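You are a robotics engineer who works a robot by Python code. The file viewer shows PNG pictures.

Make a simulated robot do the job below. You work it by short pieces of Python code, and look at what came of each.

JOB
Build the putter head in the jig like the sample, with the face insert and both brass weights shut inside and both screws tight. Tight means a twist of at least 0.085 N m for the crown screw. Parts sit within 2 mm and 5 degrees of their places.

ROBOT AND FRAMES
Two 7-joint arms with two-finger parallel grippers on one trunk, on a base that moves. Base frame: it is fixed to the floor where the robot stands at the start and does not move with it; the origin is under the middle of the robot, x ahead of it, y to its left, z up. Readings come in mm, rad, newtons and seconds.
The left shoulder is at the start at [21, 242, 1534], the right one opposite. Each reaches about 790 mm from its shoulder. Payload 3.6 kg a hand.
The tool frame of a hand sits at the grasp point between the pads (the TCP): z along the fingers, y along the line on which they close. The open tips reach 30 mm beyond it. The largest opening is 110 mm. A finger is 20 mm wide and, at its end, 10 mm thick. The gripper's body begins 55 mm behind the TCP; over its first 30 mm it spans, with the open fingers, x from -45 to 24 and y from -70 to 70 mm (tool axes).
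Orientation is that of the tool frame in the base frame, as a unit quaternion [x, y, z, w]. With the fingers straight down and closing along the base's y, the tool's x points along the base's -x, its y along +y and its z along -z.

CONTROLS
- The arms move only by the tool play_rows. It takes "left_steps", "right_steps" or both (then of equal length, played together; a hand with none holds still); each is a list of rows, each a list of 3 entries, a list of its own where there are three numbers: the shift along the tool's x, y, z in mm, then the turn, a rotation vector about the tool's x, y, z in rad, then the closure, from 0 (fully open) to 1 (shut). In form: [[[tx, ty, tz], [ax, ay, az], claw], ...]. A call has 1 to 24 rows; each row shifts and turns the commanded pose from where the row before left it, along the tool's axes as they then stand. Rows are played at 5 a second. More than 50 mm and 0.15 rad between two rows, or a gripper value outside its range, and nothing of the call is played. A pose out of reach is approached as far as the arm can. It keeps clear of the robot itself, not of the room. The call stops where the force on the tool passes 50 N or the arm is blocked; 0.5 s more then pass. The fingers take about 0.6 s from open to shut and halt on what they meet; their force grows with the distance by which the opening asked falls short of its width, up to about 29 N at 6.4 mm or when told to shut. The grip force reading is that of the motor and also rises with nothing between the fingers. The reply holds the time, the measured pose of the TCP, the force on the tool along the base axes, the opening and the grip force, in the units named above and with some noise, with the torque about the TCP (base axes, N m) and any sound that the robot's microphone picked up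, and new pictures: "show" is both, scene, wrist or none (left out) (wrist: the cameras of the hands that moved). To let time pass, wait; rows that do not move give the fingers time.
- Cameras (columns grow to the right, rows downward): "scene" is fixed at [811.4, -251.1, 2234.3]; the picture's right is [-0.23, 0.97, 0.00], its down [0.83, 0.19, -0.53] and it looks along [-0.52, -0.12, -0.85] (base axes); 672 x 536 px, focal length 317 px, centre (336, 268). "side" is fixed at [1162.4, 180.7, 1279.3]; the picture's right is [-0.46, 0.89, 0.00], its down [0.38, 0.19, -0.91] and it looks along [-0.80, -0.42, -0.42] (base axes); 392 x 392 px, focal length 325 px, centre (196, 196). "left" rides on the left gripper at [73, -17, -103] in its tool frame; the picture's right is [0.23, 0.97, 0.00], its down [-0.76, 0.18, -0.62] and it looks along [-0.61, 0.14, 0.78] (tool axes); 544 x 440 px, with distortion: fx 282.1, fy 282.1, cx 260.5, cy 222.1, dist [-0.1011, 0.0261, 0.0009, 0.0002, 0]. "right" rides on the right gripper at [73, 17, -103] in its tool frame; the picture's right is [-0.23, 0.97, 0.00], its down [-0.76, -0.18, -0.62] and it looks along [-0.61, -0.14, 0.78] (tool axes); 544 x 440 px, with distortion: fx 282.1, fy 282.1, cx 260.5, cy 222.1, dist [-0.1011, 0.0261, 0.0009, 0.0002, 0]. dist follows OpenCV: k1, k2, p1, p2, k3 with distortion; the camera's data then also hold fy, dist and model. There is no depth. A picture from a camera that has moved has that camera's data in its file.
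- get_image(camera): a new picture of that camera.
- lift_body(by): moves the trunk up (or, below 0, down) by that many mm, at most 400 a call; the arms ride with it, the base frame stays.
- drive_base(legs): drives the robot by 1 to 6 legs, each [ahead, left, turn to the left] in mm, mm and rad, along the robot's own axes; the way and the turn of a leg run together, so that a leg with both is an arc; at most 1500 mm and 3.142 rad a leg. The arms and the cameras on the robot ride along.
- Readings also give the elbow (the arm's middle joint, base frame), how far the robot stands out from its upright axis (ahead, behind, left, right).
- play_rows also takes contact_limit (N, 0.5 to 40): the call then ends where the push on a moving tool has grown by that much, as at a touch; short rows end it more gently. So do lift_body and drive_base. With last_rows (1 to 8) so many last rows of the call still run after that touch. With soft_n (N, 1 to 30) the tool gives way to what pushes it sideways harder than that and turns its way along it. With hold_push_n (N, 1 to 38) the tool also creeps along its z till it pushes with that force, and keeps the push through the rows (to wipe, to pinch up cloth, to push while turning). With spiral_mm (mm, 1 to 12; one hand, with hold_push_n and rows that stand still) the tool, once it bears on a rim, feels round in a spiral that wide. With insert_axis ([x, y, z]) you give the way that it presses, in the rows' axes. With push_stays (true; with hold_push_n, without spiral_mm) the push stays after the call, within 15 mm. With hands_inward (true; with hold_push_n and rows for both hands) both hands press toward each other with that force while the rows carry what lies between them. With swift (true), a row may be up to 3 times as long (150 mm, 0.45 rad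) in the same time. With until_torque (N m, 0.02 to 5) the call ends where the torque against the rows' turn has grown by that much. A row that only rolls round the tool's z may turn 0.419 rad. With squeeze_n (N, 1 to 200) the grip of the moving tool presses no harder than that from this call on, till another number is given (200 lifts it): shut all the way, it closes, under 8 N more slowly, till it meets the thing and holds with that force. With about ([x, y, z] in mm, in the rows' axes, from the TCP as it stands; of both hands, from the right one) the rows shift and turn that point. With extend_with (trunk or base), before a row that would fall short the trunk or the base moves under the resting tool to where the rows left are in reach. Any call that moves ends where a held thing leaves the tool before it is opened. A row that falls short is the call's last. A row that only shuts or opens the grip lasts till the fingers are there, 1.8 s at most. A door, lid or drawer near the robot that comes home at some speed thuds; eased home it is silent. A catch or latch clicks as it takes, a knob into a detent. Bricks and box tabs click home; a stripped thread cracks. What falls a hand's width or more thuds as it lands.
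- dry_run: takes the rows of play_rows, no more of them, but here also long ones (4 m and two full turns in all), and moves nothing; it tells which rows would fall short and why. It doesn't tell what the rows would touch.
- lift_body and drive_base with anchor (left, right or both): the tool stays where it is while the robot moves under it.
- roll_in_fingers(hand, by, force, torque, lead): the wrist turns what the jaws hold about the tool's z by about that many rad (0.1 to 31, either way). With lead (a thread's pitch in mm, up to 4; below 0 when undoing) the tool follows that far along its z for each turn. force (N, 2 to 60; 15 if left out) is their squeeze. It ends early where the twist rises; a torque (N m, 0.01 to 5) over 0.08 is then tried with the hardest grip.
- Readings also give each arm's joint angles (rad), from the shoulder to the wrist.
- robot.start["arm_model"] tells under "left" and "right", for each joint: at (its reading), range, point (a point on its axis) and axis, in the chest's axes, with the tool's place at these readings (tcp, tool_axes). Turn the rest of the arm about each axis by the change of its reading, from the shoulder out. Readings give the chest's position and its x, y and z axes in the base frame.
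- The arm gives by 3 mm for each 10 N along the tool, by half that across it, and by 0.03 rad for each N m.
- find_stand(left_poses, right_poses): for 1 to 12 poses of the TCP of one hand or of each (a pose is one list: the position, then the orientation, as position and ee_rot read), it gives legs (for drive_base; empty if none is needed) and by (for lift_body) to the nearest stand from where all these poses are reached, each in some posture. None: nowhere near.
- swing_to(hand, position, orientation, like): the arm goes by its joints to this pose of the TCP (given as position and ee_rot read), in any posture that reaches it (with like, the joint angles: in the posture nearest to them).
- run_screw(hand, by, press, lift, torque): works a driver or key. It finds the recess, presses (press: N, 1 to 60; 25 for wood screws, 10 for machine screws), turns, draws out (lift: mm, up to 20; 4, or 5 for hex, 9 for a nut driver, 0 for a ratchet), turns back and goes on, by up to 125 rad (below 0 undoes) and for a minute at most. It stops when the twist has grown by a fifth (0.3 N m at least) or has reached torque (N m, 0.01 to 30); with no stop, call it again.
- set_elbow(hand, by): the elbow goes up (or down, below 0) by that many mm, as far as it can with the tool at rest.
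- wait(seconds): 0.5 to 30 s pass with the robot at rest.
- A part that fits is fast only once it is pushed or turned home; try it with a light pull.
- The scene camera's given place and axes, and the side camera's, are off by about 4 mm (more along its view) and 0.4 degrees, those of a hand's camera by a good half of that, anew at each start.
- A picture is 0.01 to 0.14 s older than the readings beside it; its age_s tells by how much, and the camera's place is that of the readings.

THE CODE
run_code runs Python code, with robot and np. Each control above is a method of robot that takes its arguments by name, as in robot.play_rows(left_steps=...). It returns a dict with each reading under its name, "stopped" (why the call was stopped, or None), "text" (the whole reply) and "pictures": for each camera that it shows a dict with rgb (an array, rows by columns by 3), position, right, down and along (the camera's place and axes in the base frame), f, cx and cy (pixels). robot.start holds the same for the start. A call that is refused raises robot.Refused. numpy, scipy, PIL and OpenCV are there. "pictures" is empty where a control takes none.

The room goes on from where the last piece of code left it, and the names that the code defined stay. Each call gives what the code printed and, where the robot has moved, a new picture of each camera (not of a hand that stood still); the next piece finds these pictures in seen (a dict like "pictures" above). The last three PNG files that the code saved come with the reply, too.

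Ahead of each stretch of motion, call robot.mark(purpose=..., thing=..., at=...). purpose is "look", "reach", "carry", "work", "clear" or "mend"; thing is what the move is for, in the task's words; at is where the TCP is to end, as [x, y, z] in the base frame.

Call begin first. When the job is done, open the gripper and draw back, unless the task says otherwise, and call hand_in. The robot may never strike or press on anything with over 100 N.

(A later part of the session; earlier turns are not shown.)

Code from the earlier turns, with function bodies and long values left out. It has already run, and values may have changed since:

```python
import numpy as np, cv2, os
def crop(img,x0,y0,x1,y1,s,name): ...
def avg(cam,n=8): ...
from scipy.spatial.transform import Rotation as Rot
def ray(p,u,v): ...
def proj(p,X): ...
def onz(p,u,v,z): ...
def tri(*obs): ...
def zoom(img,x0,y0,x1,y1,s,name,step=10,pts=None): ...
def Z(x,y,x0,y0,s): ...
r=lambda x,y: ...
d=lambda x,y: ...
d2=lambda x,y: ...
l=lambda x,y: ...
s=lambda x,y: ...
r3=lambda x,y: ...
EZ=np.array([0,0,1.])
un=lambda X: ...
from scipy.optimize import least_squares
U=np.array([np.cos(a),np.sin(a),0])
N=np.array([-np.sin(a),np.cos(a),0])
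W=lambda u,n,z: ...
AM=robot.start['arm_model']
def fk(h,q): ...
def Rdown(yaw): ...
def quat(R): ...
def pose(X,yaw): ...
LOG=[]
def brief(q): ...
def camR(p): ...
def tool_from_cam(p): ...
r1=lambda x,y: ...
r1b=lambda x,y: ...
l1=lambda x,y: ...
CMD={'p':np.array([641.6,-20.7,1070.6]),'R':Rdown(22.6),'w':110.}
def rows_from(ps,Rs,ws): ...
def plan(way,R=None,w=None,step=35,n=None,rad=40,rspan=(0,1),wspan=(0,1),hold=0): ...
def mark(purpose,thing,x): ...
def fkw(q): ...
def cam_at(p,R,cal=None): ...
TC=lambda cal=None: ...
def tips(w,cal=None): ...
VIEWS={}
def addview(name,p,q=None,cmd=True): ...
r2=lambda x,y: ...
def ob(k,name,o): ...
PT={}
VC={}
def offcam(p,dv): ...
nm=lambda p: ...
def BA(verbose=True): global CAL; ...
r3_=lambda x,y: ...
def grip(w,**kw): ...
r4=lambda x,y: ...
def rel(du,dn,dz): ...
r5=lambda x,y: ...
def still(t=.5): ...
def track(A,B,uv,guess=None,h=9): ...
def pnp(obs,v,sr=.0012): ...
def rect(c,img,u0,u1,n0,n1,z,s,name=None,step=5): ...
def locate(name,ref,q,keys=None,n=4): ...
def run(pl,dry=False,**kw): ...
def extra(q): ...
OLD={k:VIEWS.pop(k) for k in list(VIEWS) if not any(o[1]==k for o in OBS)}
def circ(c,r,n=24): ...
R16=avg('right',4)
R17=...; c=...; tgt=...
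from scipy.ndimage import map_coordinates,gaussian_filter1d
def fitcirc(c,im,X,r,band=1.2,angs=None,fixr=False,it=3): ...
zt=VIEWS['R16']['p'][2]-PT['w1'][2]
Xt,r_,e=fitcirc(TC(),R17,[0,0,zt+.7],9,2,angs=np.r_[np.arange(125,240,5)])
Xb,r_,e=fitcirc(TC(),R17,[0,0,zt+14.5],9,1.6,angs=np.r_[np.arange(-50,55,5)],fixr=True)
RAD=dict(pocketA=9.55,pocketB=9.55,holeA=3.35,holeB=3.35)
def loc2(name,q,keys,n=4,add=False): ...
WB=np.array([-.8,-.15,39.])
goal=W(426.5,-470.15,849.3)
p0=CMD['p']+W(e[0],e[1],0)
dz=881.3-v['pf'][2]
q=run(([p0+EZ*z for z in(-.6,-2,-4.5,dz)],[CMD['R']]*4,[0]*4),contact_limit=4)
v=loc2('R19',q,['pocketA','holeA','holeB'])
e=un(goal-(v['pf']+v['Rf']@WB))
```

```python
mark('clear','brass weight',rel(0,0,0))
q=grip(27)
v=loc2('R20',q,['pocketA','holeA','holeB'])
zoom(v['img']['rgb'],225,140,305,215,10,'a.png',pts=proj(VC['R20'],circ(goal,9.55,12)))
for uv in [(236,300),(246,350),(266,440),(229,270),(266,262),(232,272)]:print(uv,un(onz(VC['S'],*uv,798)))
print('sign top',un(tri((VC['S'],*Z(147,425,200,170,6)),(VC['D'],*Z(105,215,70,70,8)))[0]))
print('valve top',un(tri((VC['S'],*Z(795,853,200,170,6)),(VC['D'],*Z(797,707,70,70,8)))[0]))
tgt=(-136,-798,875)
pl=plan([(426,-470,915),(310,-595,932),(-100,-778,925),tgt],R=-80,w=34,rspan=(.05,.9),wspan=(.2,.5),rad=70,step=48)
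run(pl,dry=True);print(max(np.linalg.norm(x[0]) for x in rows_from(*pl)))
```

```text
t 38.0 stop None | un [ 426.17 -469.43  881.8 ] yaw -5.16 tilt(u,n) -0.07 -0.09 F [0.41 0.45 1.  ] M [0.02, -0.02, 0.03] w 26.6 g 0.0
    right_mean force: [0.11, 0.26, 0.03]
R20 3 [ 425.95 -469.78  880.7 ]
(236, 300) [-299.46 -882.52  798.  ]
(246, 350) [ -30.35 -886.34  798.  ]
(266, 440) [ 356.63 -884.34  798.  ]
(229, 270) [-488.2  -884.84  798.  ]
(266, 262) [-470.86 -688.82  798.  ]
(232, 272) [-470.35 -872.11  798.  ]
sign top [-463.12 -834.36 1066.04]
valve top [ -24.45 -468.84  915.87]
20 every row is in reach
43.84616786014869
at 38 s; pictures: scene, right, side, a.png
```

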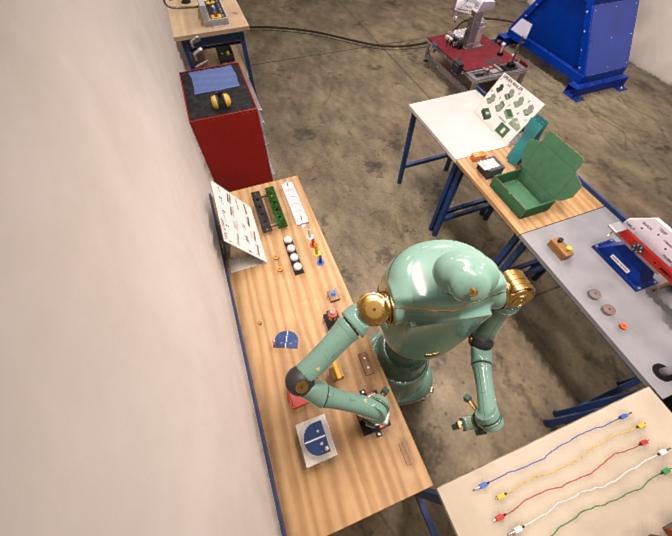

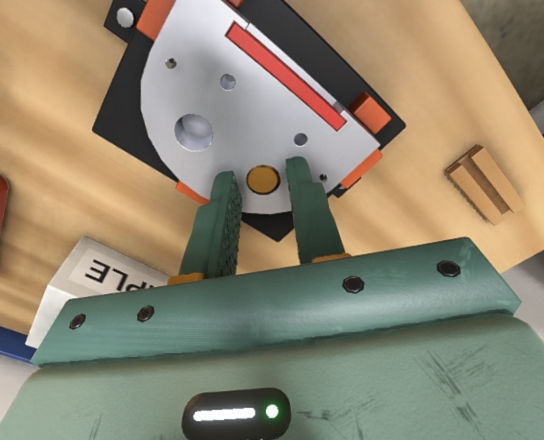

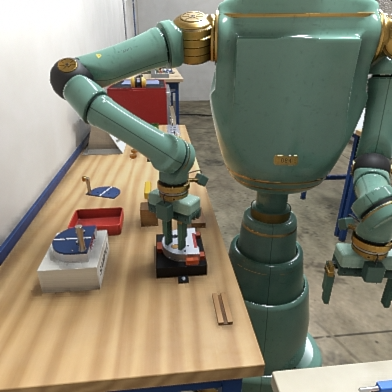

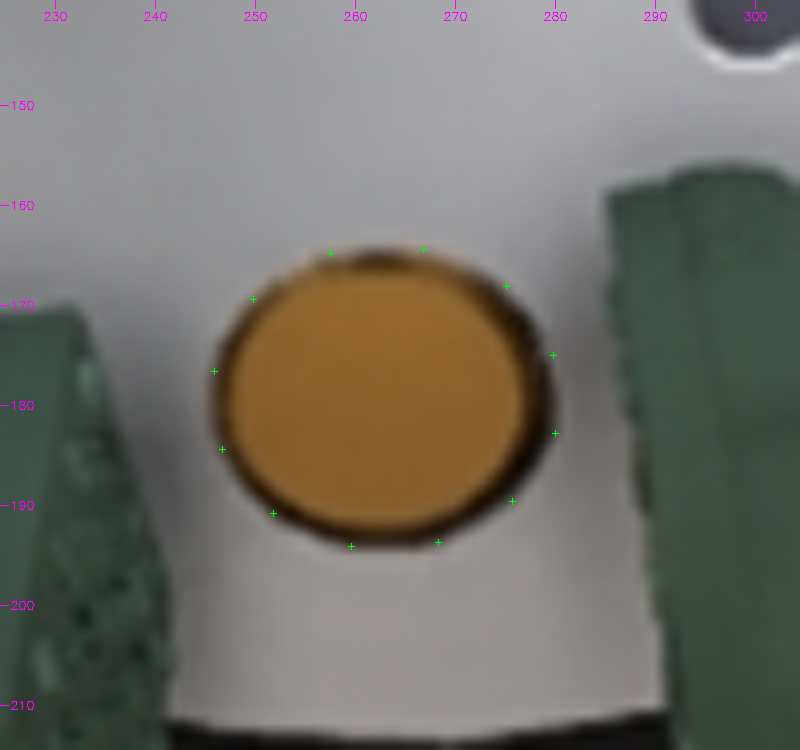

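```python
CMD['p']=W(426.3,-470,881)
pl=plan([(426,-470,915),(310,-595,932),(-110,-785,928),tgt],R=-70,w=34,rspan=(.05,.9),wspan=(.2,.4),rad=70,step=50)
mark('reach','brass weight',tgt)
q=run(pl);print(q['right_joint angles'],un(np.array(q['right_elbow'])),q['chest position'])
R21=avg('right',6);addview('R21',R21,q,False)
c=cam_at(VIEWS['R21']['p'],VIEWS['R21']['R'])
zoom(R21['rgb'],220,110,310,190,10,'a.png',pts=proj(c,PT['w2']))
zoom(R21['rgb'],330,0,544,180,5,'b.png',pts=proj(c,[PT['hoseltop'],PT['crowncorner']]))
```

```text
t 43.1 stop None | un [-136.44 -797.14  873.9 ] yaw -69.80 tilt(u,n) 0.04 -0.11 F [0.24 0.92 0.1 ] M [0.01, 0.04, 0.03] w 34.7 g 0.0
[-0.286, 1.424, -2.115, 1.033, -1.52, -1.091, -0.716] [  78.07 -690.16 1233.6 ] [253.6, -25.6, 1292.5]
at 43 s; pictures: scene, right, side, a.png, b.png
```

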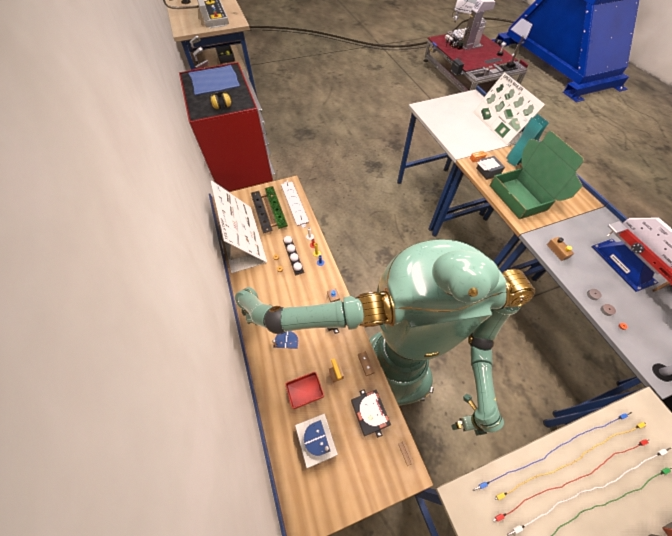

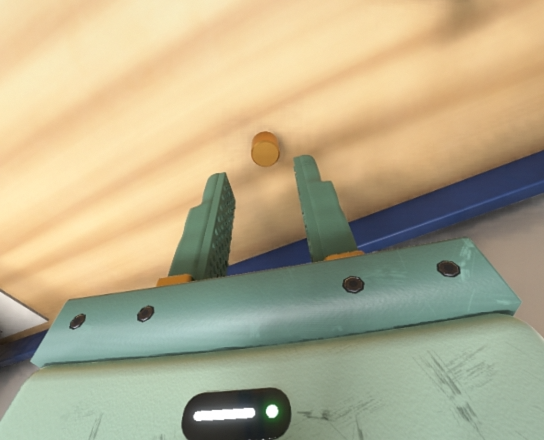

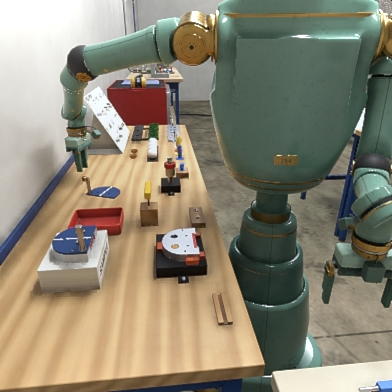

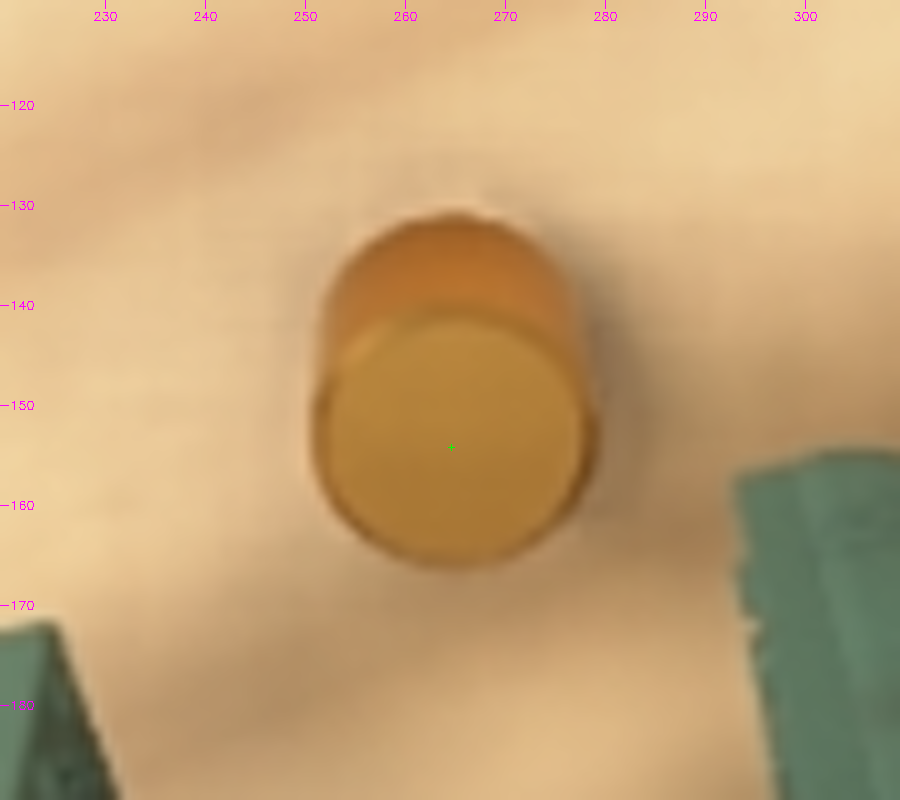

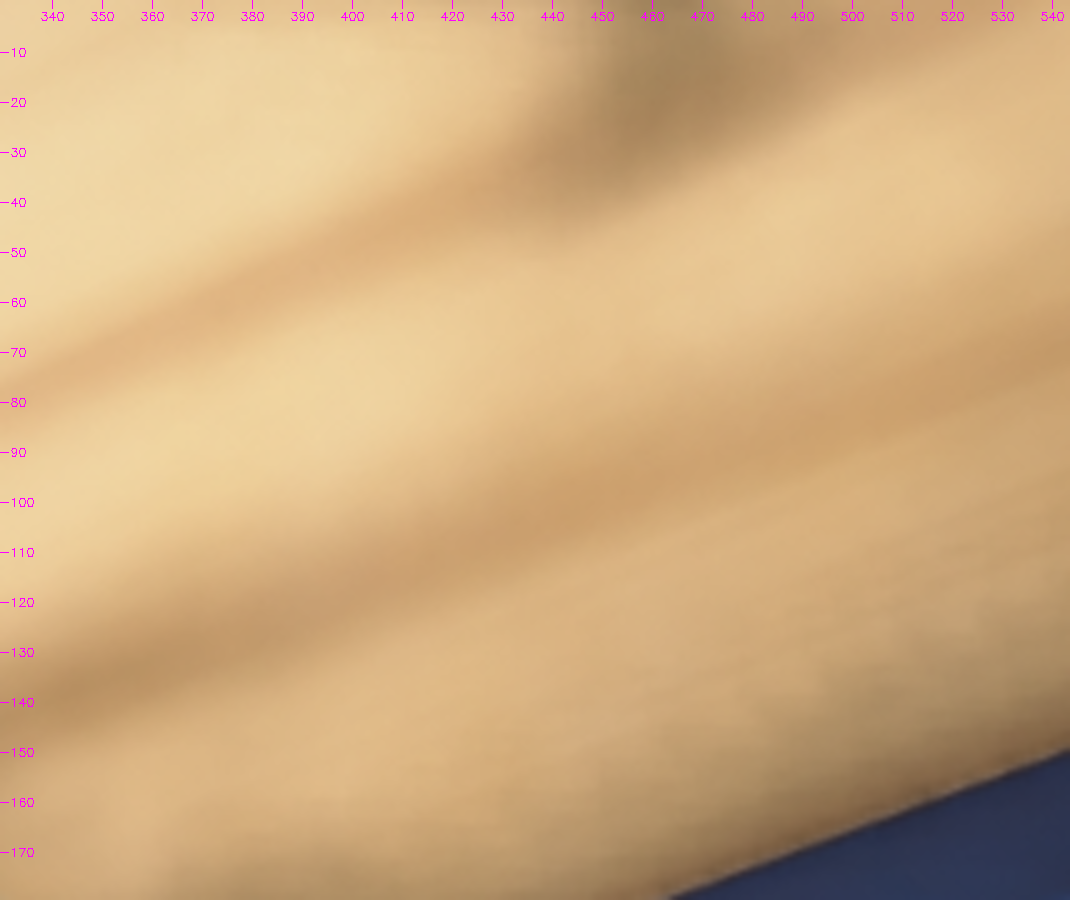

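```python
uv=Z(455,443,220,110,10);X=onz(c,*uv,812.9);ob('w2','R21',uv);print(un(X),un(VIEWS['R21']['p']))
CMD['p']=(CMD['p']+2*VIEWS['R21']['p'])/3
x=un(X);tgt=(x[0],x[1],836.6)
pl=plan([tgt],w=27,n=4);run(pl,dry=True)
mark('reach','brass weight',tgt)
q=run(pl)
q=grip(0,squeeze_n=22)
R22=avg('right',4);z22=(q['right_position'][2]+tool_from_cam(R22)[0][2])/2
if 14<q['right_width']<19:
    tgt=(382.4,-470.2,895)
    pl=plan([(x[0]+8,x[1]+5,925),(310,-595,932),(382.4,-470.2,920),tgt],R=-25,rspan=(.1,.9),rad=60,step=50)
    run(pl,dry=True)
    mark('carry','brass weight',tgt)
    q=run(pl);print(q['right_joint angles'],q['chest position'])
    v=loc2('R23',q,['pocketB','holeA','holeB'],n=6);R23=v['img']
    zt=z22-812.9
    Xb,r_,e=fitcirc(TC(),R23,[0,0,zt+14.5],9,1.8,angs=np.r_[np.arange(-50,55,5)],fixr=True);print('bot',Xb,r_,e)
    goal=W(382.4,-470.2,849.4);print('err',un(goal-(v['pf']+v['Rf']@Xb)))
    zoom(R23['rgb'],190,70,360,220,6,'a.png',pts=np.r_[proj(TC(),circ(Xb,9,12)),proj(VC['R23'],np.r_[circ(goal,9.55,12),circ(PT['holeA'],3.35,6),circ(PT['holeB'],3.35,6),circ(PT['pocketB'],9.55,12)])])
```

```text
[-135.33 -797.37  812.9 ] [-137.18 -797.08  874.6 ]
4 every row is in reach
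t 44.2 stop None | un [-136.28 -797.61  838.2 ] yaw -69.80 tilt(u,n) 0.00 0.00 F [0.3  0.64 0.2 ] M [0.0, -0.02, 0.0] w 26.6 g 0.0
t 45.2 stop None | un [-135.2  -796.88  837.8 ] yaw -69.80 tilt(u,n) 0.00 0.00 F [0.06 0.08 1.  ] M [0.0, -0.04, 0.02] w 16.5 g 20.3
    right_mean force: [-0.07, -0.3, 0.21]
19 every row is in reach
t 48.8 stop None | un [ 338.15 -543.15  928.1 ] yaw -27.29 tilt(u,n) 0.17 0.16 F [0.11 0.89 0.2 ] M [-0.03, -0.01, 0.01] w 16.5 g 20.3
    right hand out of reach, approached as far as the arm can: row 16 (row 16: joint 2, 7 at its end (1 is at the shoulder); short by 45.0 mm and 0.035 rad)
[-0.977, 2.566, -0.188, 2.375, 0.393, -0.445, -3.014] [253.8, -25.7, 1292.5]
R23 2 [ 339.32 -543.2   927.63]
bot [ 0.34 -0.27 38.5 ] 9 0.0255853996753288
err [ 43.43  72.79 -39.72]
at 49 s; pictures: scene, right, side, a.png
```

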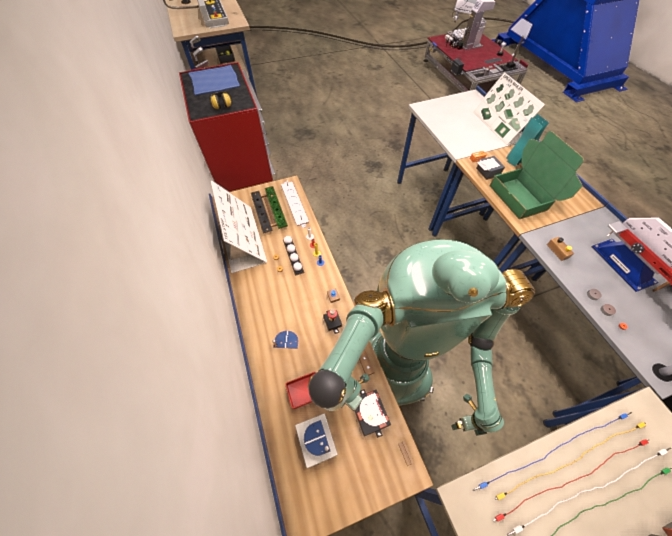

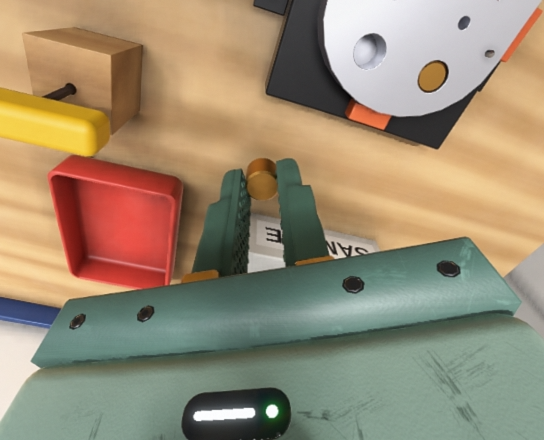

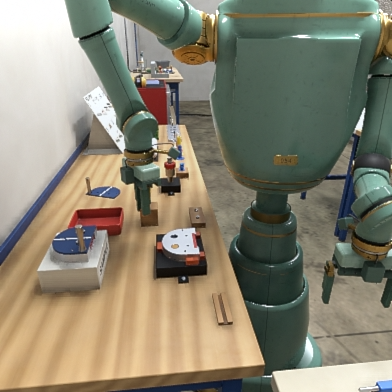

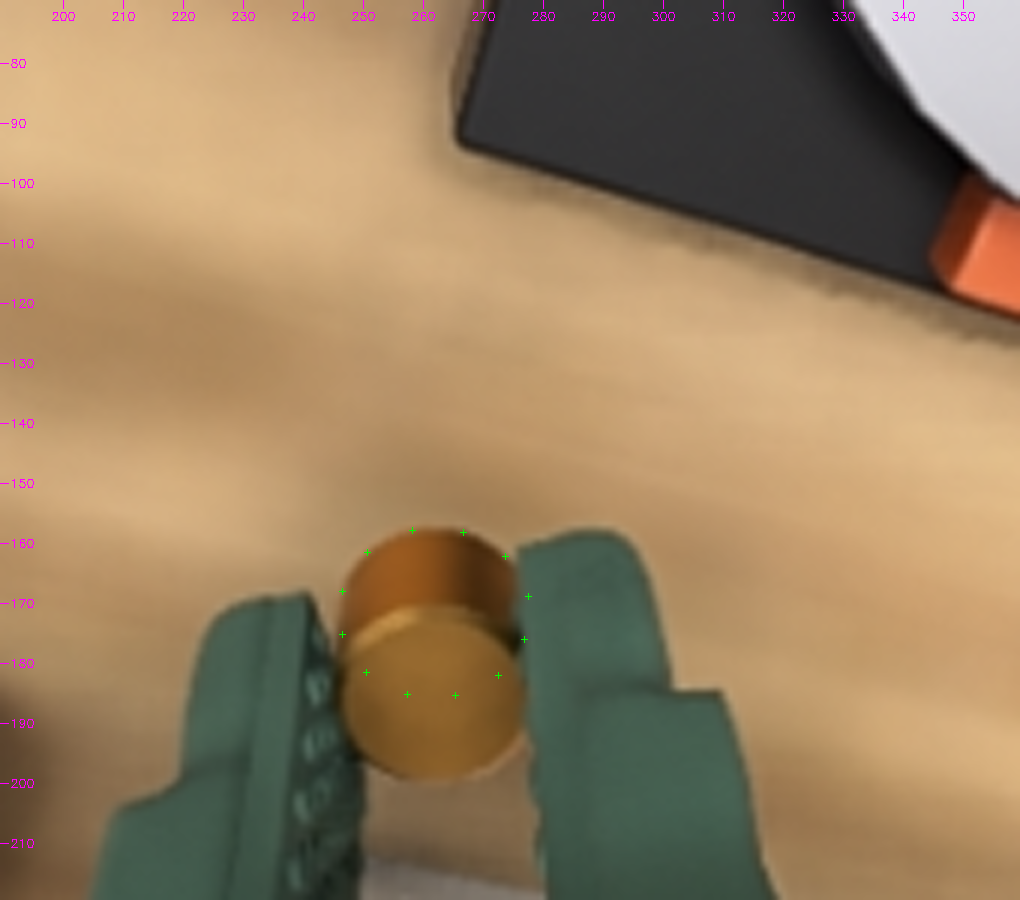

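```python
print(q['text'])
qq=LOG[-1];CH=np.array(qq['chest axes']).T;CP=np.array(qq['chest position']);q0=np.array(qq['right_joint angles'])
RNG=np.array(AM['right']['range'])
def fkq(j,CP_=None,CH_=None):
    CP_=CP if CP_ is None else CP_;CH_=CH if CH_ is None else CH_
    p,R,pts=fk('right',j);return CP_+CH_@p,CH_@R,[CP_+CH_@x for x in pts]
def ik(p,R,j0,CP_=None,CH_=None,w=.3):
    def f(j):
        a_,b_,_=fkq(j,CP_,CH_);return np.r_[(a_-p),200*Rot.from_matrix(R.T@b_).as_rotvec(),w*(j-j0)]
    so=least_squares(f,np.clip(j0,RNG[:,0]+.02,RNG[:,1]-.02),bounds=(RNG[:,0],RNG[:,1]),max_nfev=60);return so.x,np.linalg.norm(so.fun[:6])
def sweep(j0,j1):
    P_=[];T=[]
    for t in np.linspace(0,1,21):
        a_,b_,_=fkq(j0+(j1-j0)*t);P_.append(un(a_));T.append(np.degrees(np.arccos(-b_[2,2])))
    P_=np.array(P_);return P_,max(T)
res=[]
for yaw in(-60,-30,0):
  for seed in [[1.28,.92,-2,2.2,-2.6,1.38,-1.5],[.8,1.1,-1.6,2.3,-2.4,1.5,-1],[.3,1.1,-1.2,2.3,-2,1.5,-1],[1.28,.92,-2,2.2,0,-1.38,-2.5],[.8,1.1,-1.6,2.3,0,-1.3,-2.5],[.3,1.1,-1.2,2.3,0,-1.3,-2.5],[1.4,1.1,-2.3,2.3,0,-1,-2.5],[.8,1.1,-1.6,2.3,0,-1.3,1]]:
    j,e=ik(W(382.4,-470.2,940),Rdown(yaw),np.array(seed,float))
    if e<1:
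        P_,T=sweep(q0,j);print(yaw,j,'len',round(np.linalg.norm(np.diff(P_,axis=0),axis=1).sum()),'min',P_.min(0).round(),'max',P_.max(0).round(),'tilt',round(T),'elb',un(fkq(j)[2][3]).round())
```

```text
t: 48.8
left_position: [542.3, 234.8, 818.6]
left_ee_rot: [-0.195, 0.981, 0.0, 0.0]
left_wrist_force: [-0.1, 0.3, 0.1]
left_moment: [0.01, 0.01, 0.04]
left_width: 110.0
left_grasp_force: 0.0
left_joint angles: [0.215, -0.03, -0.328, 1.597, 0.778, -2.173, 1.093]
left_elbow: [249.9, 218.5, 987.7]
right_position: [581.3, -267.3, 928.1]
right_ee_rot: [0.236, 0.972, 0.002, 0.0]
right_wrist_force: [-0.4, 0.8, 0.2]
right_moment: [-0.03, -0.01, 0.01]
right_width: 16.5
right_grasp_force: 20.3
right_joint angles: [-0.977, 2.566, -0.188, 2.375, 0.393, -0.445, -3.014]
right_elbow: [652.2, -313.0, 1392.3]
right hand out of reach, approached as far as the arm can: row 16 (row 16: joint 2, 7 at its end (1 is at the shoulder); short by 45.0 mm and 0.035 rad)
right joints allow a turn about the tool's z of: [6.283, 0.0]
trunk travel left (down, up): [-407.0, 356.0]
robot x, y, heading: [228.5, -36.0, 0.39]
stands out: [448.0, 313.0, 297.0, 489.0]
chest position: [253.8, -25.7, 1292.5]
chest axes: [[0.9217, 0.3818, -0.0693], [-0.3827, 0.9239, 0.0004], [0.0642, 0.0262, 0.9976]]
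code37:15: RuntimeWarning: invalid value encountered in arccos
  a_,b_,_=fkq(j0+(j1-j0)*t);P_.append(un(a_));T.append(np.degrees(np.arccos(-b_[2,2])))
Traceback (most recent call last):
  File "code37", line 22, in <module>
    P_,T=sweep(q0,j);print(yaw,j,'len',round(np.linalg.norm(np.diff(P_,axis=0),axis=1).sum()),'min',P_.min(0).round(),'max',P_.max(0).round(),'tilt',round(T),'elb',un(fkq(j)[2][3]).round())
                                                                                                                                                     ~~~~~^^^
ValueError: cannot convert float NaN to integer
at 49 s; pictures: none, as the robot has not moved
```

```python
def sweep(j0,j1):
    P_=[];T=[]
    for t in np.linspace(0,1,21):
        a_,b_,_=fkq(j0+(j1-j0)*t);P_.append(un(a_));T.append(np.degrees(np.arccos(np.clip(-b_[2,2],-1,1))))
    P_=np.array(P_);return P_,max(T)
print(un(fkq(q0)[2][1]),un(fkq(q0)[2][3]))
for yaw in(-60,-30,0):
  for seed in [[1.28,.92,-2,2.2,-2.6,1.38,-1.5],[.8,1.1,-1.6,2.3,-2.4,1.5,-1],[.3,1.1,-1.2,2.3,-2,1.5,-1],[1.28,.92,-2,2.2,0,-1.38,-2.5],[.8,1.1,-1.6,2.3,0,-1.3,-2.5],[.3,1.1,-1.2,2.3,0,-1.3,-2.5],[1.4,1.1,-2.3,2.3,0,-1,-2.5],[.8,1.1,-1.6,2.3,0,-1.3,1]]:
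    j,e=ik(W(382.4,-470.2,940),Rdown(yaw),np.array(seed,float))
    if e<1:
        P_,T=sweep(q0,j);print(yaw,j,'len',round(np.linalg.norm(np.diff(P_,axis=0),axis=1).sum()),'min',P_.min(0).round(),'max',P_.max(0).round(),'tilt',round(T),'elb',un(fkq(j)[2][3]).round())
CMD['p']=v['pf'].copy();CMD['R']=v['R'].copy()
for yaw in(-30,-60,-90):run(plan([(382.4,-470.2,920),(382.4,-470.2,881)],R=yaw),dry=True)
```

```text
[ 171.17 -402.1  1291.36] [ 372.21 -618.38 1396.19]
-60 [ 1.26  1.2  -1.85  2.39 -2.59  1.5  -0.83] len 304 min [ 283. -560.  929.] max [ 382. -447.  994.] tilt 39 elb [ 242. -702. 1232.]
-60 [ 0.97  1.21 -1.53  2.39 -2.65  1.62 -0.94] len 284 min [ 278. -547.  929.] max [ 382. -460.  994.] tilt 38 elb [ 223. -699. 1207.]
-60 [ 0.95  1.21 -1.51  2.39 -2.66  1.63 -0.95] len 283 min [ 278. -547.  929.] max [ 382. -461.  994.] tilt 38 elb [ 223. -699. 1206.]
-60 [ 1.87  0.98 -2.57  2.4   1.3  -1.12 -3.  ] len 474 min [ 282. -671.  906.] max [ 382. -442.  981.] tilt 16 elb [ 307. -684. 1309.]
-60 [ 1.87  0.98 -2.57  2.4   1.3  -1.12 -3.  ] len 474 min [ 282. -671.  906.] max [ 382. -442.  981.] tilt 16 elb [ 307. -684. 1309.]
-60 [ 1.87  0.98 -2.57  2.4   1.3  -1.12 -3.  ] len 474 min [ 282. -671.  906.] max [ 382. -442.  981.] tilt 16 elb [ 307. -684. 1309.]
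-60 [ 1.87  0.98 -2.57  2.4   1.3  -1.12 -3.  ] len 474 min [ 282. -671.  906.] max [ 382. -442.  981.] tilt 16 elb [ 307. -684. 1309.]
-30 [ 1.34  1.19 -1.94  2.39 -2.57  1.47 -1.32] len 313 min [ 285. -564.  929.] max [ 382. -442.  994.] tilt 40 elb [ 247. -702. 1240.]
-30 [ 1.04  1.21 -1.61  2.39 -2.64  1.59 -1.44] len 288 min [ 279. -550.  929.] max [ 382. -458.  994.] tilt 38 elb [ 228. -700. 1214.]
-30 [ 0.74  1.2  -1.28  2.39 -2.71  1.71 -1.56] len 277 min [ 275. -544.  929.] max [ 382. -466.  993.] tilt 38 elb [ 210. -695. 1188.]
-30 [ 0.94  1.21 -1.49  2.39  1.46 -1.63  2.64] len 392 min [ 308. -673.  926.] max [ 382. -470.  979.] tilt 21 elb [ 222. -699. 1205.]
0 [ 1.43  1.18 -2.04  2.39 -2.55  1.42 -1.81] len 323 min [ 288. -568.  929.] max [ 382. -436.  993.] tilt 41 elb [ 254. -701. 1248.]
0 [ 1.12  1.21 -1.7   2.39 -2.62  1.56 -1.93] len 293 min [ 280. -553.  929.] max [ 382. -454.  994.] tilt 38 elb [ 233. -701. 1220.]
0 [ 0.81  1.21 -1.35  2.39 -2.69  1.68 -2.05] len 278 min [ 276. -544.  929.] max [ 382. -464.  993.] tilt 38 elb [ 214. -697. 1194.]
0 [ 0.72  1.2  -1.26  2.39 -2.71  1.72 -2.09] len 277 min [ 275. -544.  929.] max [ 382. -466.  993.] tilt 38 elb [ 209. -695. 1186.]
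0 [ 1.02  1.21 -1.59  2.39  1.45 -1.6   2.12] len 401 min [ 304. -676.  924.] max [ 382. -470.  981.] tilt 21 elb [ 227. -700. 1212.]
5 right hand would fall short: row 2, 3, 5 (row 2: joint 2, 7 at its end (1 is at the shoulder); short by 28.0 mm and 0.017 rad; another posture of the arm reaches the last pose; with extend_with the robot looks for a place from which the rows are in reach)
6 right hand would fall short: row 5, 6 (row 5: joint 1, 2 at its end (1 is at the shoulder); short by 18.0 mm and 0.087 rad; another posture of the arm reaches the last pose; with extend_with the robot looks for a place from which the rows are in reach)
11 right hand would fall short: row 8, 9, 10, 11 (row 8: joint 1, 2 at its end (1 is at the shoulder); short by 5.0 mm and 0.035 rad; another posture of the arm reaches the last pose; with extend_with the robot looks for a place from which the rows are in reach)
at 49 s; pictures: scene, side
```

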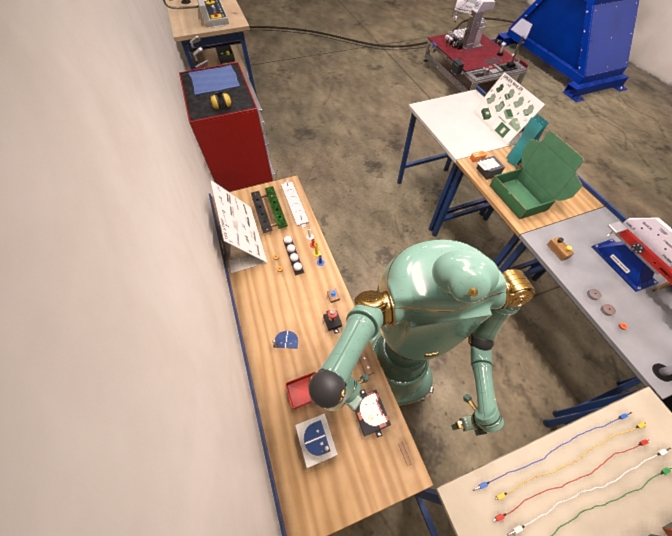

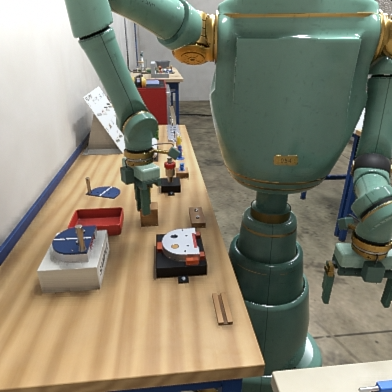

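```python
tgt=(382.4,-470.2,935)
j,e=ik(W(*tgt),Rdown(-27),np.array([1.25,1.2,-1.85,2.39,-2.6,1.5,-1.4]));print(j,e)
HP=np.array([[x,y,30] for x in(-10,10) for y in(-20,20)]+[[0,0,39]]+[[x,y,0] for x in(-10,10) for y in(-28,28)]+[[x,y,-55] for x in(-45,24) for y in(-72,72)]+[[95,17,-85],[73,40,-85],[73,-5,-85]])
def boxd(P_,lo,hi):return np.linalg.norm(np.maximum(0,np.maximum(np.array(lo)-P_,P_-np.array(hi))),axis=1).min()
UN=np.array([U,N,EZ])
P_=np.vstack([(fkq(q0+(j-q0)*t)[0]+HP@fkq(q0+(j-q0)*t)[1].T)@UN.T for t in np.linspace(0,1,41)])
cl=[boxd(P_,(170,-546,860),(260,-530,914)),boxd(P_,(355,-745,800),(500,-635,890)),boxd(P_,(462,-676,800),(478,-660,941)),boxd(P_,(330,-517,800),(480,-400,855))];print(cl)
if min(cl)>22:
    mark('mend','brass weight',tgt)
    q=robot.swing_to(hand='right',position=W(*tgt).tolist(),orientation=quat(Rdown(-27)),like=j.tolist());brief(q);extra(q);print(q['right_joint angles'])
    CMD.update(p=W(*tgt),R=Rdown(-27))
    v=loc2('R24',q,['pocketB','holeA','holeB'],n=4)
```

```text
[ 1.25  1.2  -1.85  2.38 -2.6   1.49 -1.4 ] 1.011069424627939e-05
[np.float64(50.05654654877982), np.float64(73.12511640990827), np.float64(115.61786068731828), np.float64(36.50935452675594)]
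Traceback (most recent call last):
  File "code39", line 11, in <module>
    q=robot.swing_to(hand='right',position=W(*tgt).tolist(),orientation=quat(Rdown(-27)),like=j.tolist());brief(q);extra(q);print(q['right_joint angles'])
Refused: it found no way there; nothing moved
at 49 s; pictures: scene, side
```

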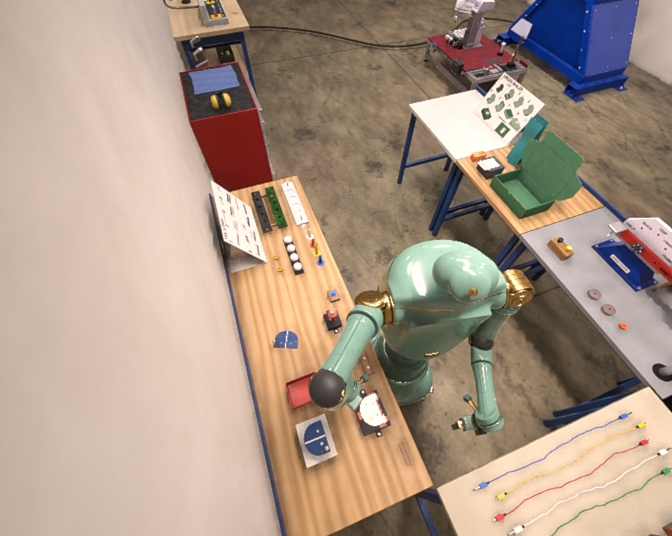

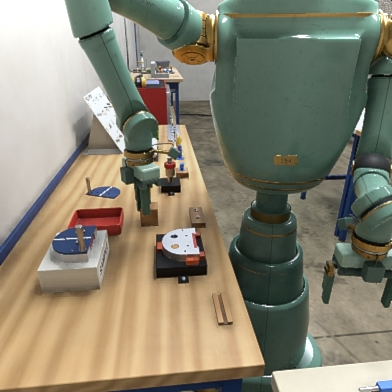

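```python
def clear_of(q0,j):
    P_=np.vstack([(fkq(q0+(j-q0)*t)[0]+HP@fkq(q0+(j-q0)*t)[1].T)@UN.T for t in np.linspace(0,1,31)])
    return np.array([boxd(P_,(170,-546,860),(260,-530,914)),boxd(P_,(355,-745,800),(500,-635,890)),boxd(P_,(462,-676,800),(478,-660,941)),boxd(P_,(330,-517,800),(480,-400,855))])
def tryswing(cands):
    global q
    for tgt,yaw,seed in cands:
        j,e=ik(W(*tgt),Rdown(yaw),np.array(seed,float));cl=clear_of(q0,j);print(tgt,yaw,j,round(e,2),cl)
        if e<1 and cl.min()>22:
            try:
                mark('mend','brass weight',tgt)
                q=robot.swing_to(hand='right',position=W(*tgt).tolist(),orientation=quat(Rdown(yaw)),like=j.tolist());brief(q);extra(q);print(q['right_joint angles'])
                CMD.update(p=W(*tgt),R=Rdown(yaw));return True
            except robot.Refused as ex:print('  refused',ex)
    return False
ok=tryswing([((382.4,-470.2,940),-30,[1.04,1.21,-1.61,2.39,-2.64,1.59,-1.44]),((382.4,-470.2,940),0,[1.43,1.18,-2.04,2.39,-2.55,1.42,-1.81]),((382.4,-470.2,940),-60,[1.26,1.2,-1.85,2.39,-2.59,1.5,-.83]),((400,-480,945),-5,[1.3,1.1,-1.9,2.3,-2.55,1.42,-1.8])])
```

```text
(382.4, -470.2, 940) -30 [ 1.04  1.21 -1.61  2.39 -2.64  1.59 -1.44] 0.0 [ 52.71  76.98 119.09  41.32]
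  refused it found no way there; nothing moved
(382.4, -470.2, 940) 0 [ 1.43  1.18 -2.04  2.39 -2.55  1.42 -1.81] 0.0 [ 41.67  69.34 115.8   40.85]
  refused it found no way there; nothing moved
(382.4, -470.2, 940) -60 [ 1.26  1.2  -1.85  2.39 -2.59  1.5  -0.83] 0.0 [ 52.71  74.09 113.15  41.09]
  refused it found no way there; nothing moved
(400, -480, 945) -5 [ 1.35  1.19 -1.89  2.34 -2.51  1.47 -1.83] 0.0 [ 49.04  70.18 116.15  43.57]
  refused it found no way there; nothing moved
at 49 s; pictures: scene, side
```

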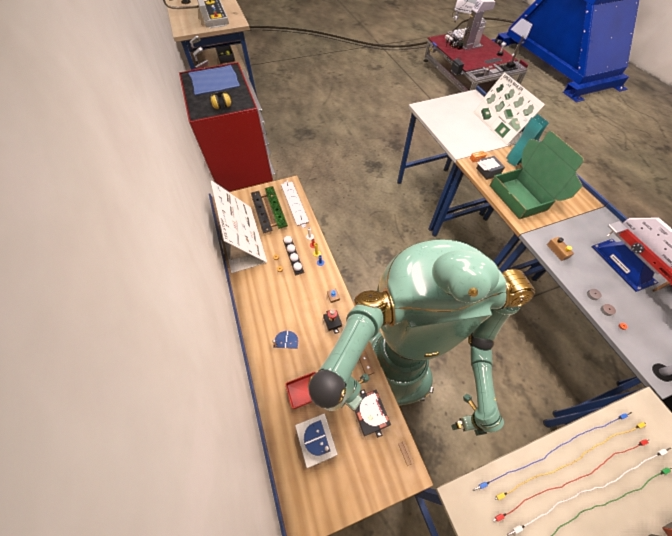

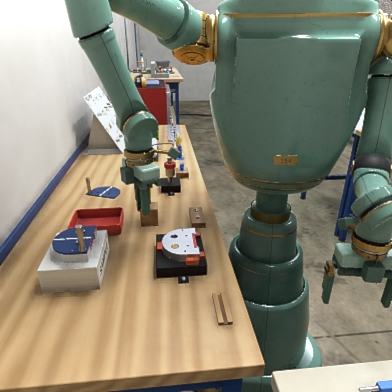

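```python
tgt=(332,-570,945)
pl=plan([tgt],R=-38);run(pl,dry=True)
mark('mend','brass weight',tgt)
q=run(pl);print(q['right_joint angles'])
q0=np.array(q['right_joint angles'])
ok=tryswing([((382.4,-470.2,935),-27,[1.25,1.2,-1.85,2.39,-2.6,1.5,-1.4]),((382.4,-470.2,940),-30,[1.04,1.21,-1.61,2.39,-2.64,1.59,-1.44]),((382.4,-470.2,940),0,[1.43,1.18,-2.04,2.39,-2.55,1.42,-1.81]),((382.4,-470.2,940),-60,[1.26,1.2,-1.85,2.39,-2.59,1.5,-.83]),((400,-480,945),-5,[1.3,1.1,-1.9,2.3,-2.55,1.42,-1.8])])
```

```text
2 every row is in reach
t 49.5 stop None | un [ 332.06 -572.19  945.6 ] yaw -37.81 tilt(u,n) 0.41 0.03 F [-0.64  1.38 -0.4 ] M [0.0, 0.01, 0.01] w 16.5 g 20.5
[-0.85, 2.51, -0.312, 2.374, 0.394, -0.353, -2.983]
(382.4, -470.2, 935) -27 [ 1.25  1.2  -1.85  2.38 -2.6   1.49 -1.4 ] 0.0 [ 50.86  66.63 103.86  36.49]
  refused it found no way there; nothing moved
(382.4, -470.2, 940) -30 [ 1.04  1.21 -1.61  2.39 -2.64  1.59 -1.44] 0.0 [ 54.68  66.63 103.86  41.4 ]
  refused it found no way there; nothing moved
(382.4, -470.2, 940) 0 [ 1.43  1.18 -2.04  2.39 -2.55  1.42 -1.81] 0.0 [ 41.46  66.63 103.86  40.93]
  refused it found no way there; nothing moved
(382.4, -470.2, 940) -60 [ 1.26  1.2  -1.85  2.39 -2.59  1.5  -0.83] 0.0 [ 54.68  66.63 103.86  41.18]
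  refused it found no way there; nothing moved
(400, -480, 945) -5 [ 1.35  1.19 -1.89  2.34 -2.51  1.47 -1.83] 0.0 [ 47.61  66.63 103.86  44.86]
  refused it found no way there; nothing moved
at 50 s; pictures: scene, right, side
```

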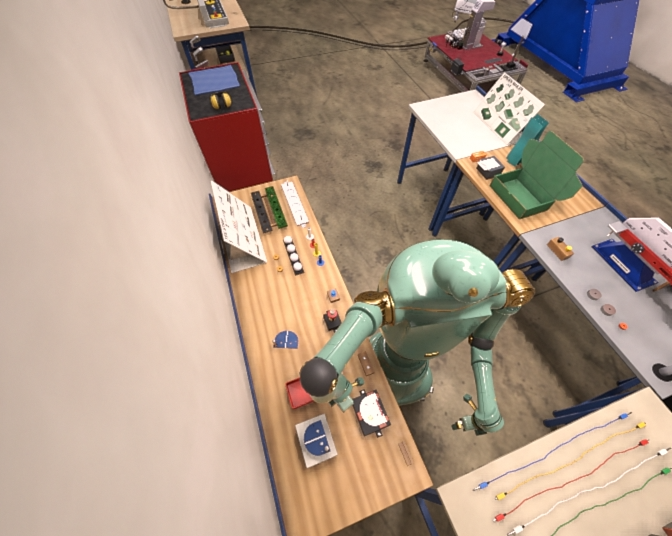

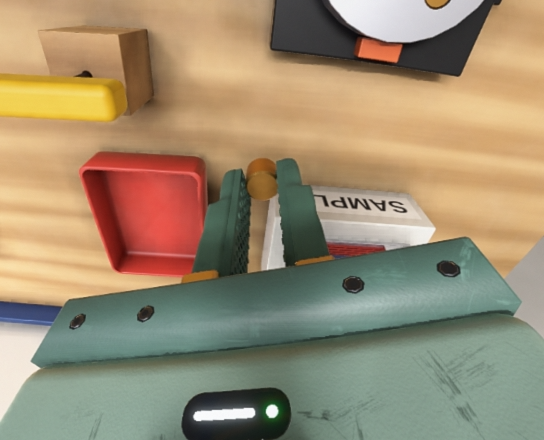

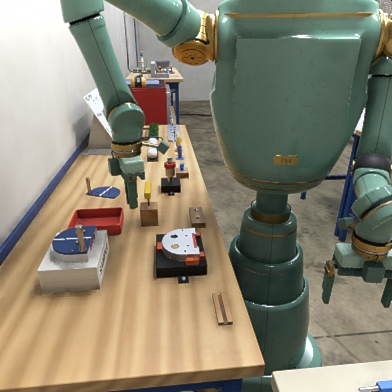

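```python
A_=[1.3,1.1,-1.9,2.3,-2.55,1.42,-1.6];B_=[1.3,1.15,-1.9,2.3,1.4,-1.45,2.0]
ok=tryswing([((390,-480,980),-20,A_),((420,-490,980),-10,A_),((440,-500,1000),-10,A_),((400,-480,970),0,B_),((430,-490,1000),10,B_),((480,-500,1020),-10,A_)])
```

```text
(390, -480, 980) -20 [ 1.41  1.26 -1.85  2.44 -2.47  1.56 -1.61] 0.0 [ 54.68  66.63 103.86  71.65]
  refused it found no way there; nothing moved
(420, -490, 980) -10 [ 1.46  1.21 -1.85  2.33 -2.39  1.54 -1.85] 0.0 [ 54.68  66.47 103.86  71.65]
  refused it found no way there; nothing moved
(440, -500, 1000) -10 [ 1.51  1.21 -1.82  2.28 -2.32  1.58 -1.93] 0.0 [ 54.68  65.77 103.86  71.65]
  refused it found no way there; nothing moved
(400, -480, 970) 0 [ 1.4   1.22 -1.86  2.39  1.57 -1.54  2.09] 0.0 [54.68 32.38 94.02 49.42]
  refused it found no way there; nothing moved
(430, -490, 1000) 10 [ 1.5   1.21 -1.81  2.33  1.74 -1.6   1.86] 0.0 [54.68 30.14 93.47 70.45]
  refused it found no way there; nothing moved
(480, -500, 1020) -10 [ 1.57  1.12 -1.78  2.16 -2.24  1.63 -2.  ] 0.0 [ 54.68  64.29 103.86  71.65]
  refused it found no way there; nothing moved
at 50 s; pictures: scene, side
```

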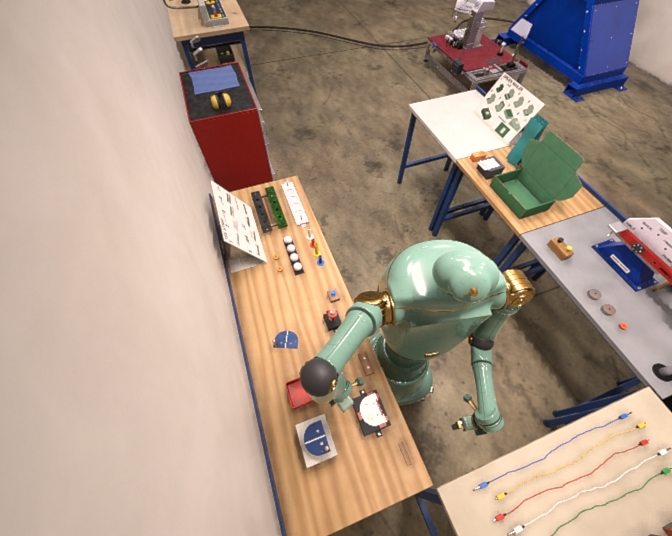

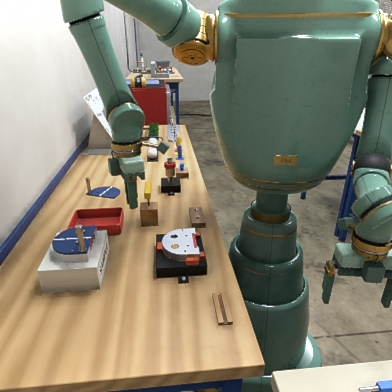

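```python
def jac(j):
    p,R,_=fkq(j);J_=np.zeros((6,7))
    for i in range(7):
        k=j.copy();k[i]+=1e-5;p2,R2_,_=fkq(k);J_[:,i]=np.r_[(p2-p),200*Rot.from_matrix(R2_@R.T).as_rotvec()]/1e-5
    return J_
def selfmotion(j,sgn,n=120,h=.06,every=8):
    p,R,_=fkq(j);j=j.copy();prev=None
    for k in range(n):
        J_=jac(j);nv=np.linalg.svd(J_)[2][-1]
        if prev is None:nv*=np.sign(nv[1])*sgn
        else:nv*=np.sign(nv@prev)
        prev=nv;j+=h*nv
        for _ in range(2):
            a_,b_,pts=fkq(j);j+=np.linalg.pinv(J_)@np.r_[p-a_,200*Rot.from_matrix(R@b_.T).as_rotvec()]
        if k%every==0:print('  ',j,un(pts[3]).round(),'' if np.all((j>RNG[:,0])&(j<RNG[:,1])) else 'OUT')
print('here');selfmotion(q0,-1)
for P_ in [(320,-580,950),(310,-595,950)]:
    j,e=ik(W(*P_),Rdown(-75),q0);print(P_,j,e);selfmotion(j,-1)
```

```text
here
   [-0.84  2.5  -0.31  2.37  0.43 -0.36 -3.03] [ 341. -633. 1418.] OUT
   [-0.8   2.38 -0.28  2.37  0.74 -0.43 -3.36] [ 312. -655. 1412.] OUT
   [-0.73  2.2  -0.24  2.37  1.03 -0.59 -3.65] [ 267. -681. 1396.] OUT
   [-0.61  1.95 -0.21  2.37  1.24 -0.85 -3.85] [ 206. -706. 1360.] OUT
   [-0.37  1.72 -0.33  2.37  1.35 -1.11 -3.95] [ 153. -714. 1314.] OUT
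   [-0.02  1.65 -0.63  2.37  1.39 -1.21 -3.97] [ 136. -713. 1295.] OUT
   [ 0.32  1.62 -0.96  2.37  1.4  -1.24 -3.98] [ 130. -713. 1288.] OUT
   [ 0.67  1.62 -1.29  2.37  1.4  -1.26 -3.98] [ 126. -712. 1284.] OUT
   [ 1.01  1.61 -1.63  2.37  1.41 -1.28 -3.99] [ 123. -712. 1281.] OUT
   [ 1.35  1.62 -1.96  2.37  1.41 -1.3  -3.99] [ 120. -711. 1277.] OUT
   [ 1.7   1.63 -2.3   2.37  1.42 -1.32 -3.99] [ 117. -710. 1272.] OUT
   [ 2.04  1.66 -2.62  2.37  1.43 -1.37 -4.  ] [ 109. -708. 1262.] OUT
   [ 2.38  1.79 -2.88  2.37  1.47 -1.53 -4.02] [  88. -698. 1230.] OUT
   [ 2.57  2.06 -2.92  2.37  1.55 -1.86 -4.04] [  58. -664. 1161.] OUT
   [ 2.68  2.34 -2.87  2.37  1.63 -2.22 -4.03] [  47. -612. 1095.] OUT
(320, -580, 950) [-0.76  2.39 -0.35  2.38  0.65 -0.39 -2.67] 0.00026938345927435096
   [-0.76  2.37 -0.35  2.38  0.69 -0.4  -2.71] [ 304. -655. 1419.] 
   [-0.67  2.22 -0.33  2.38  0.99 -0.54 -3.01] [ 263. -679. 1406.] OUT
   [-0.52  1.99 -0.35  2.38  1.21 -0.78 -3.23] [ 204. -702. 1375.] OUT
   [-0.24  1.8  -0.5   2.38  1.33 -1.01 -3.33] [ 154. -712. 1337.] OUT
   [ 0.11  1.71 -0.79  2.38  1.37 -1.13 -3.36] [ 131. -712. 1315.] OUT
   [ 0.46  1.68 -1.11  2.38  1.4  -1.19 -3.37] [ 121. -711. 1304.] OUT
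   [ 0.8   1.67 -1.44  2.38  1.41 -1.24 -3.38] [ 113. -710. 1295.] OUT
   [ 1.15  1.67 -1.77  2.38  1.42 -1.28 -3.39] [ 107. -709. 1287.] OUT
   [ 1.5   1.69 -2.1   2.38  1.43 -1.32 -3.4 ] [ 100. -707. 1278.] OUT
   [ 1.85  1.72 -2.41  2.38  1.45 -1.39 -3.41] [  89. -703. 1264.] OUT
   [ 2.19  1.83 -2.69  2.38  1.49 -1.54 -3.42] [  70. -693. 1233.] OUT
   [ 2.45  2.06 -2.81  2.38  1.56 -1.83 -3.44] [  44. -663. 1172.] OUT
   [ 2.61  2.33 -2.8   2.38  1.65 -2.19 -3.42] [  35. -614. 1105.] OUT
   [ 2.73  2.57 -2.75  2.38  1.77 -2.56 -3.36] [  45. -560. 1052.] OUT
   [ 2.81  2.73 -2.7   2.38  1.96 -2.92 -3.2 ] [  62. -521. 1022.] OUT
(310, -595, 950) [-0.73  2.37 -0.43  2.37  0.61 -0.35 -2.71] 0.000210953359480094
   [-0.72  2.35 -0.43  2.37  0.65 -0.36 -2.75] [ 293. -660. 1422.] 
   [-0.62  2.22 -0.42  2.37  0.95 -0.48 -3.06] [ 255. -679. 1411.] OUT
   [-0.45  2.02 -0.46  2.37  1.19 -0.7  -3.29] [ 199. -699. 1386.] OUT
   [-0.15  1.85 -0.64  2.37  1.31 -0.92 -3.4 ] [ 151. -709. 1353.] OUT
   [ 0.2   1.77 -0.92  2.37  1.37 -1.05 -3.44] [ 125. -709. 1331.] OUT
   [ 0.55  1.73 -1.23  2.37  1.39 -1.13 -3.46] [ 110. -708. 1316.] OUT
   [ 0.9   1.72 -1.55  2.37  1.41 -1.19 -3.47] [  99. -707. 1304.] OUT
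   [ 1.25  1.73 -1.87  2.37  1.43 -1.25 -3.48] [  89. -704. 1291.] OUT
   [ 1.61  1.76 -2.19  2.37  1.45 -1.33 -3.49] [  77. -701. 1275.] OUT
   [ 1.96  1.84 -2.47  2.37  1.49 -1.46 -3.5 ] [  60. -692. 1249.] OUT
   [ 2.27  2.01 -2.67  2.37  1.54 -1.7  -3.52] [  37. -670. 1199.] OUT
   [ 2.49  2.25 -2.72  2.37  1.62 -2.03 -3.52] [  22. -628. 1133.] OUT
   [ 2.65  2.5  -2.69  2.37  1.72 -2.4  -3.48] [  29. -575. 1072.] OUT
   [ 2.77  2.7  -2.64  2.37  1.87 -2.77 -3.36] [  50. -529. 1032.] OUT
   [ 2.82  2.78 -2.62  2.37  2.11 -3.1  -3.14] [  62. -509. 1017.] OUT
at 50 s; pictures: none, as the robot has not moved
```

```python
ok=tryswing([((350,-540,960),-38,[1.0,1.5,-1.6,2.37,-2.4,1.3,-1.2]),((350,-540,960),-38,[.3,1.5,-.9,2.37,-2.4,1.3,-1.2]),((332,-570,960),0,[.8,1.62,-1.4,2.37,-2.4,1.27,-1.9]),((350,-540,960),-120,[1.0,1.5,-1.6,2.37,1.4,-1.3,-2.5]),((382,-470,960),-110,[1.3,1.2,-1.9,2.37,1.4,-1.4,-2.4]),((332,-570,960),-120,[.8,1.62,-1.4,2.37,1.4,-1.27,-2.5])])
```

```text
(350, -540, 960) -38 [ 1.04  1.52 -1.58  2.42 -2.48  1.43 -1.5 ] 0.0 [ 25.75  66.63 103.86  65.51]
  refused it found no way there; nothing moved
(350, -540, 960) -38 [ 0.36  1.5  -0.89  2.42 -2.51  1.48 -1.54] 0.0 [ 30.39  66.63 103.86  67.31]
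  refused it found no way there; nothing moved
(332, -570, 960) 0 [ 0.8   1.64 -1.38  2.4  -2.41  1.31 -2.23] 0.0 [ 26.08  63.95 103.86  71.65]
  refused it found no way there; nothing moved
(350, -540, 960) -120 [ 1.03  1.52 -1.58  2.42  1.48 -1.43 -2.39] 0.0 [54.68 44.08 99.29 69.89]
  refused it found no way there; nothing moved
(382, -470, 960) -110 [ 1.36  1.22 -1.9   2.44  1.49 -1.53 -2.21] 0.0 [46.56 37.64 99.27 41.85]
  refused it found no way there; nothing moved
(332, -570, 960) -120 [ 0.81  1.64 -1.39  2.4   1.46 -1.31 -2.54] 0.0 [54.68 43.38 99.31 71.65]
  refused it found no way there; nothing moved
at 50 s; pictures: scene, side
```

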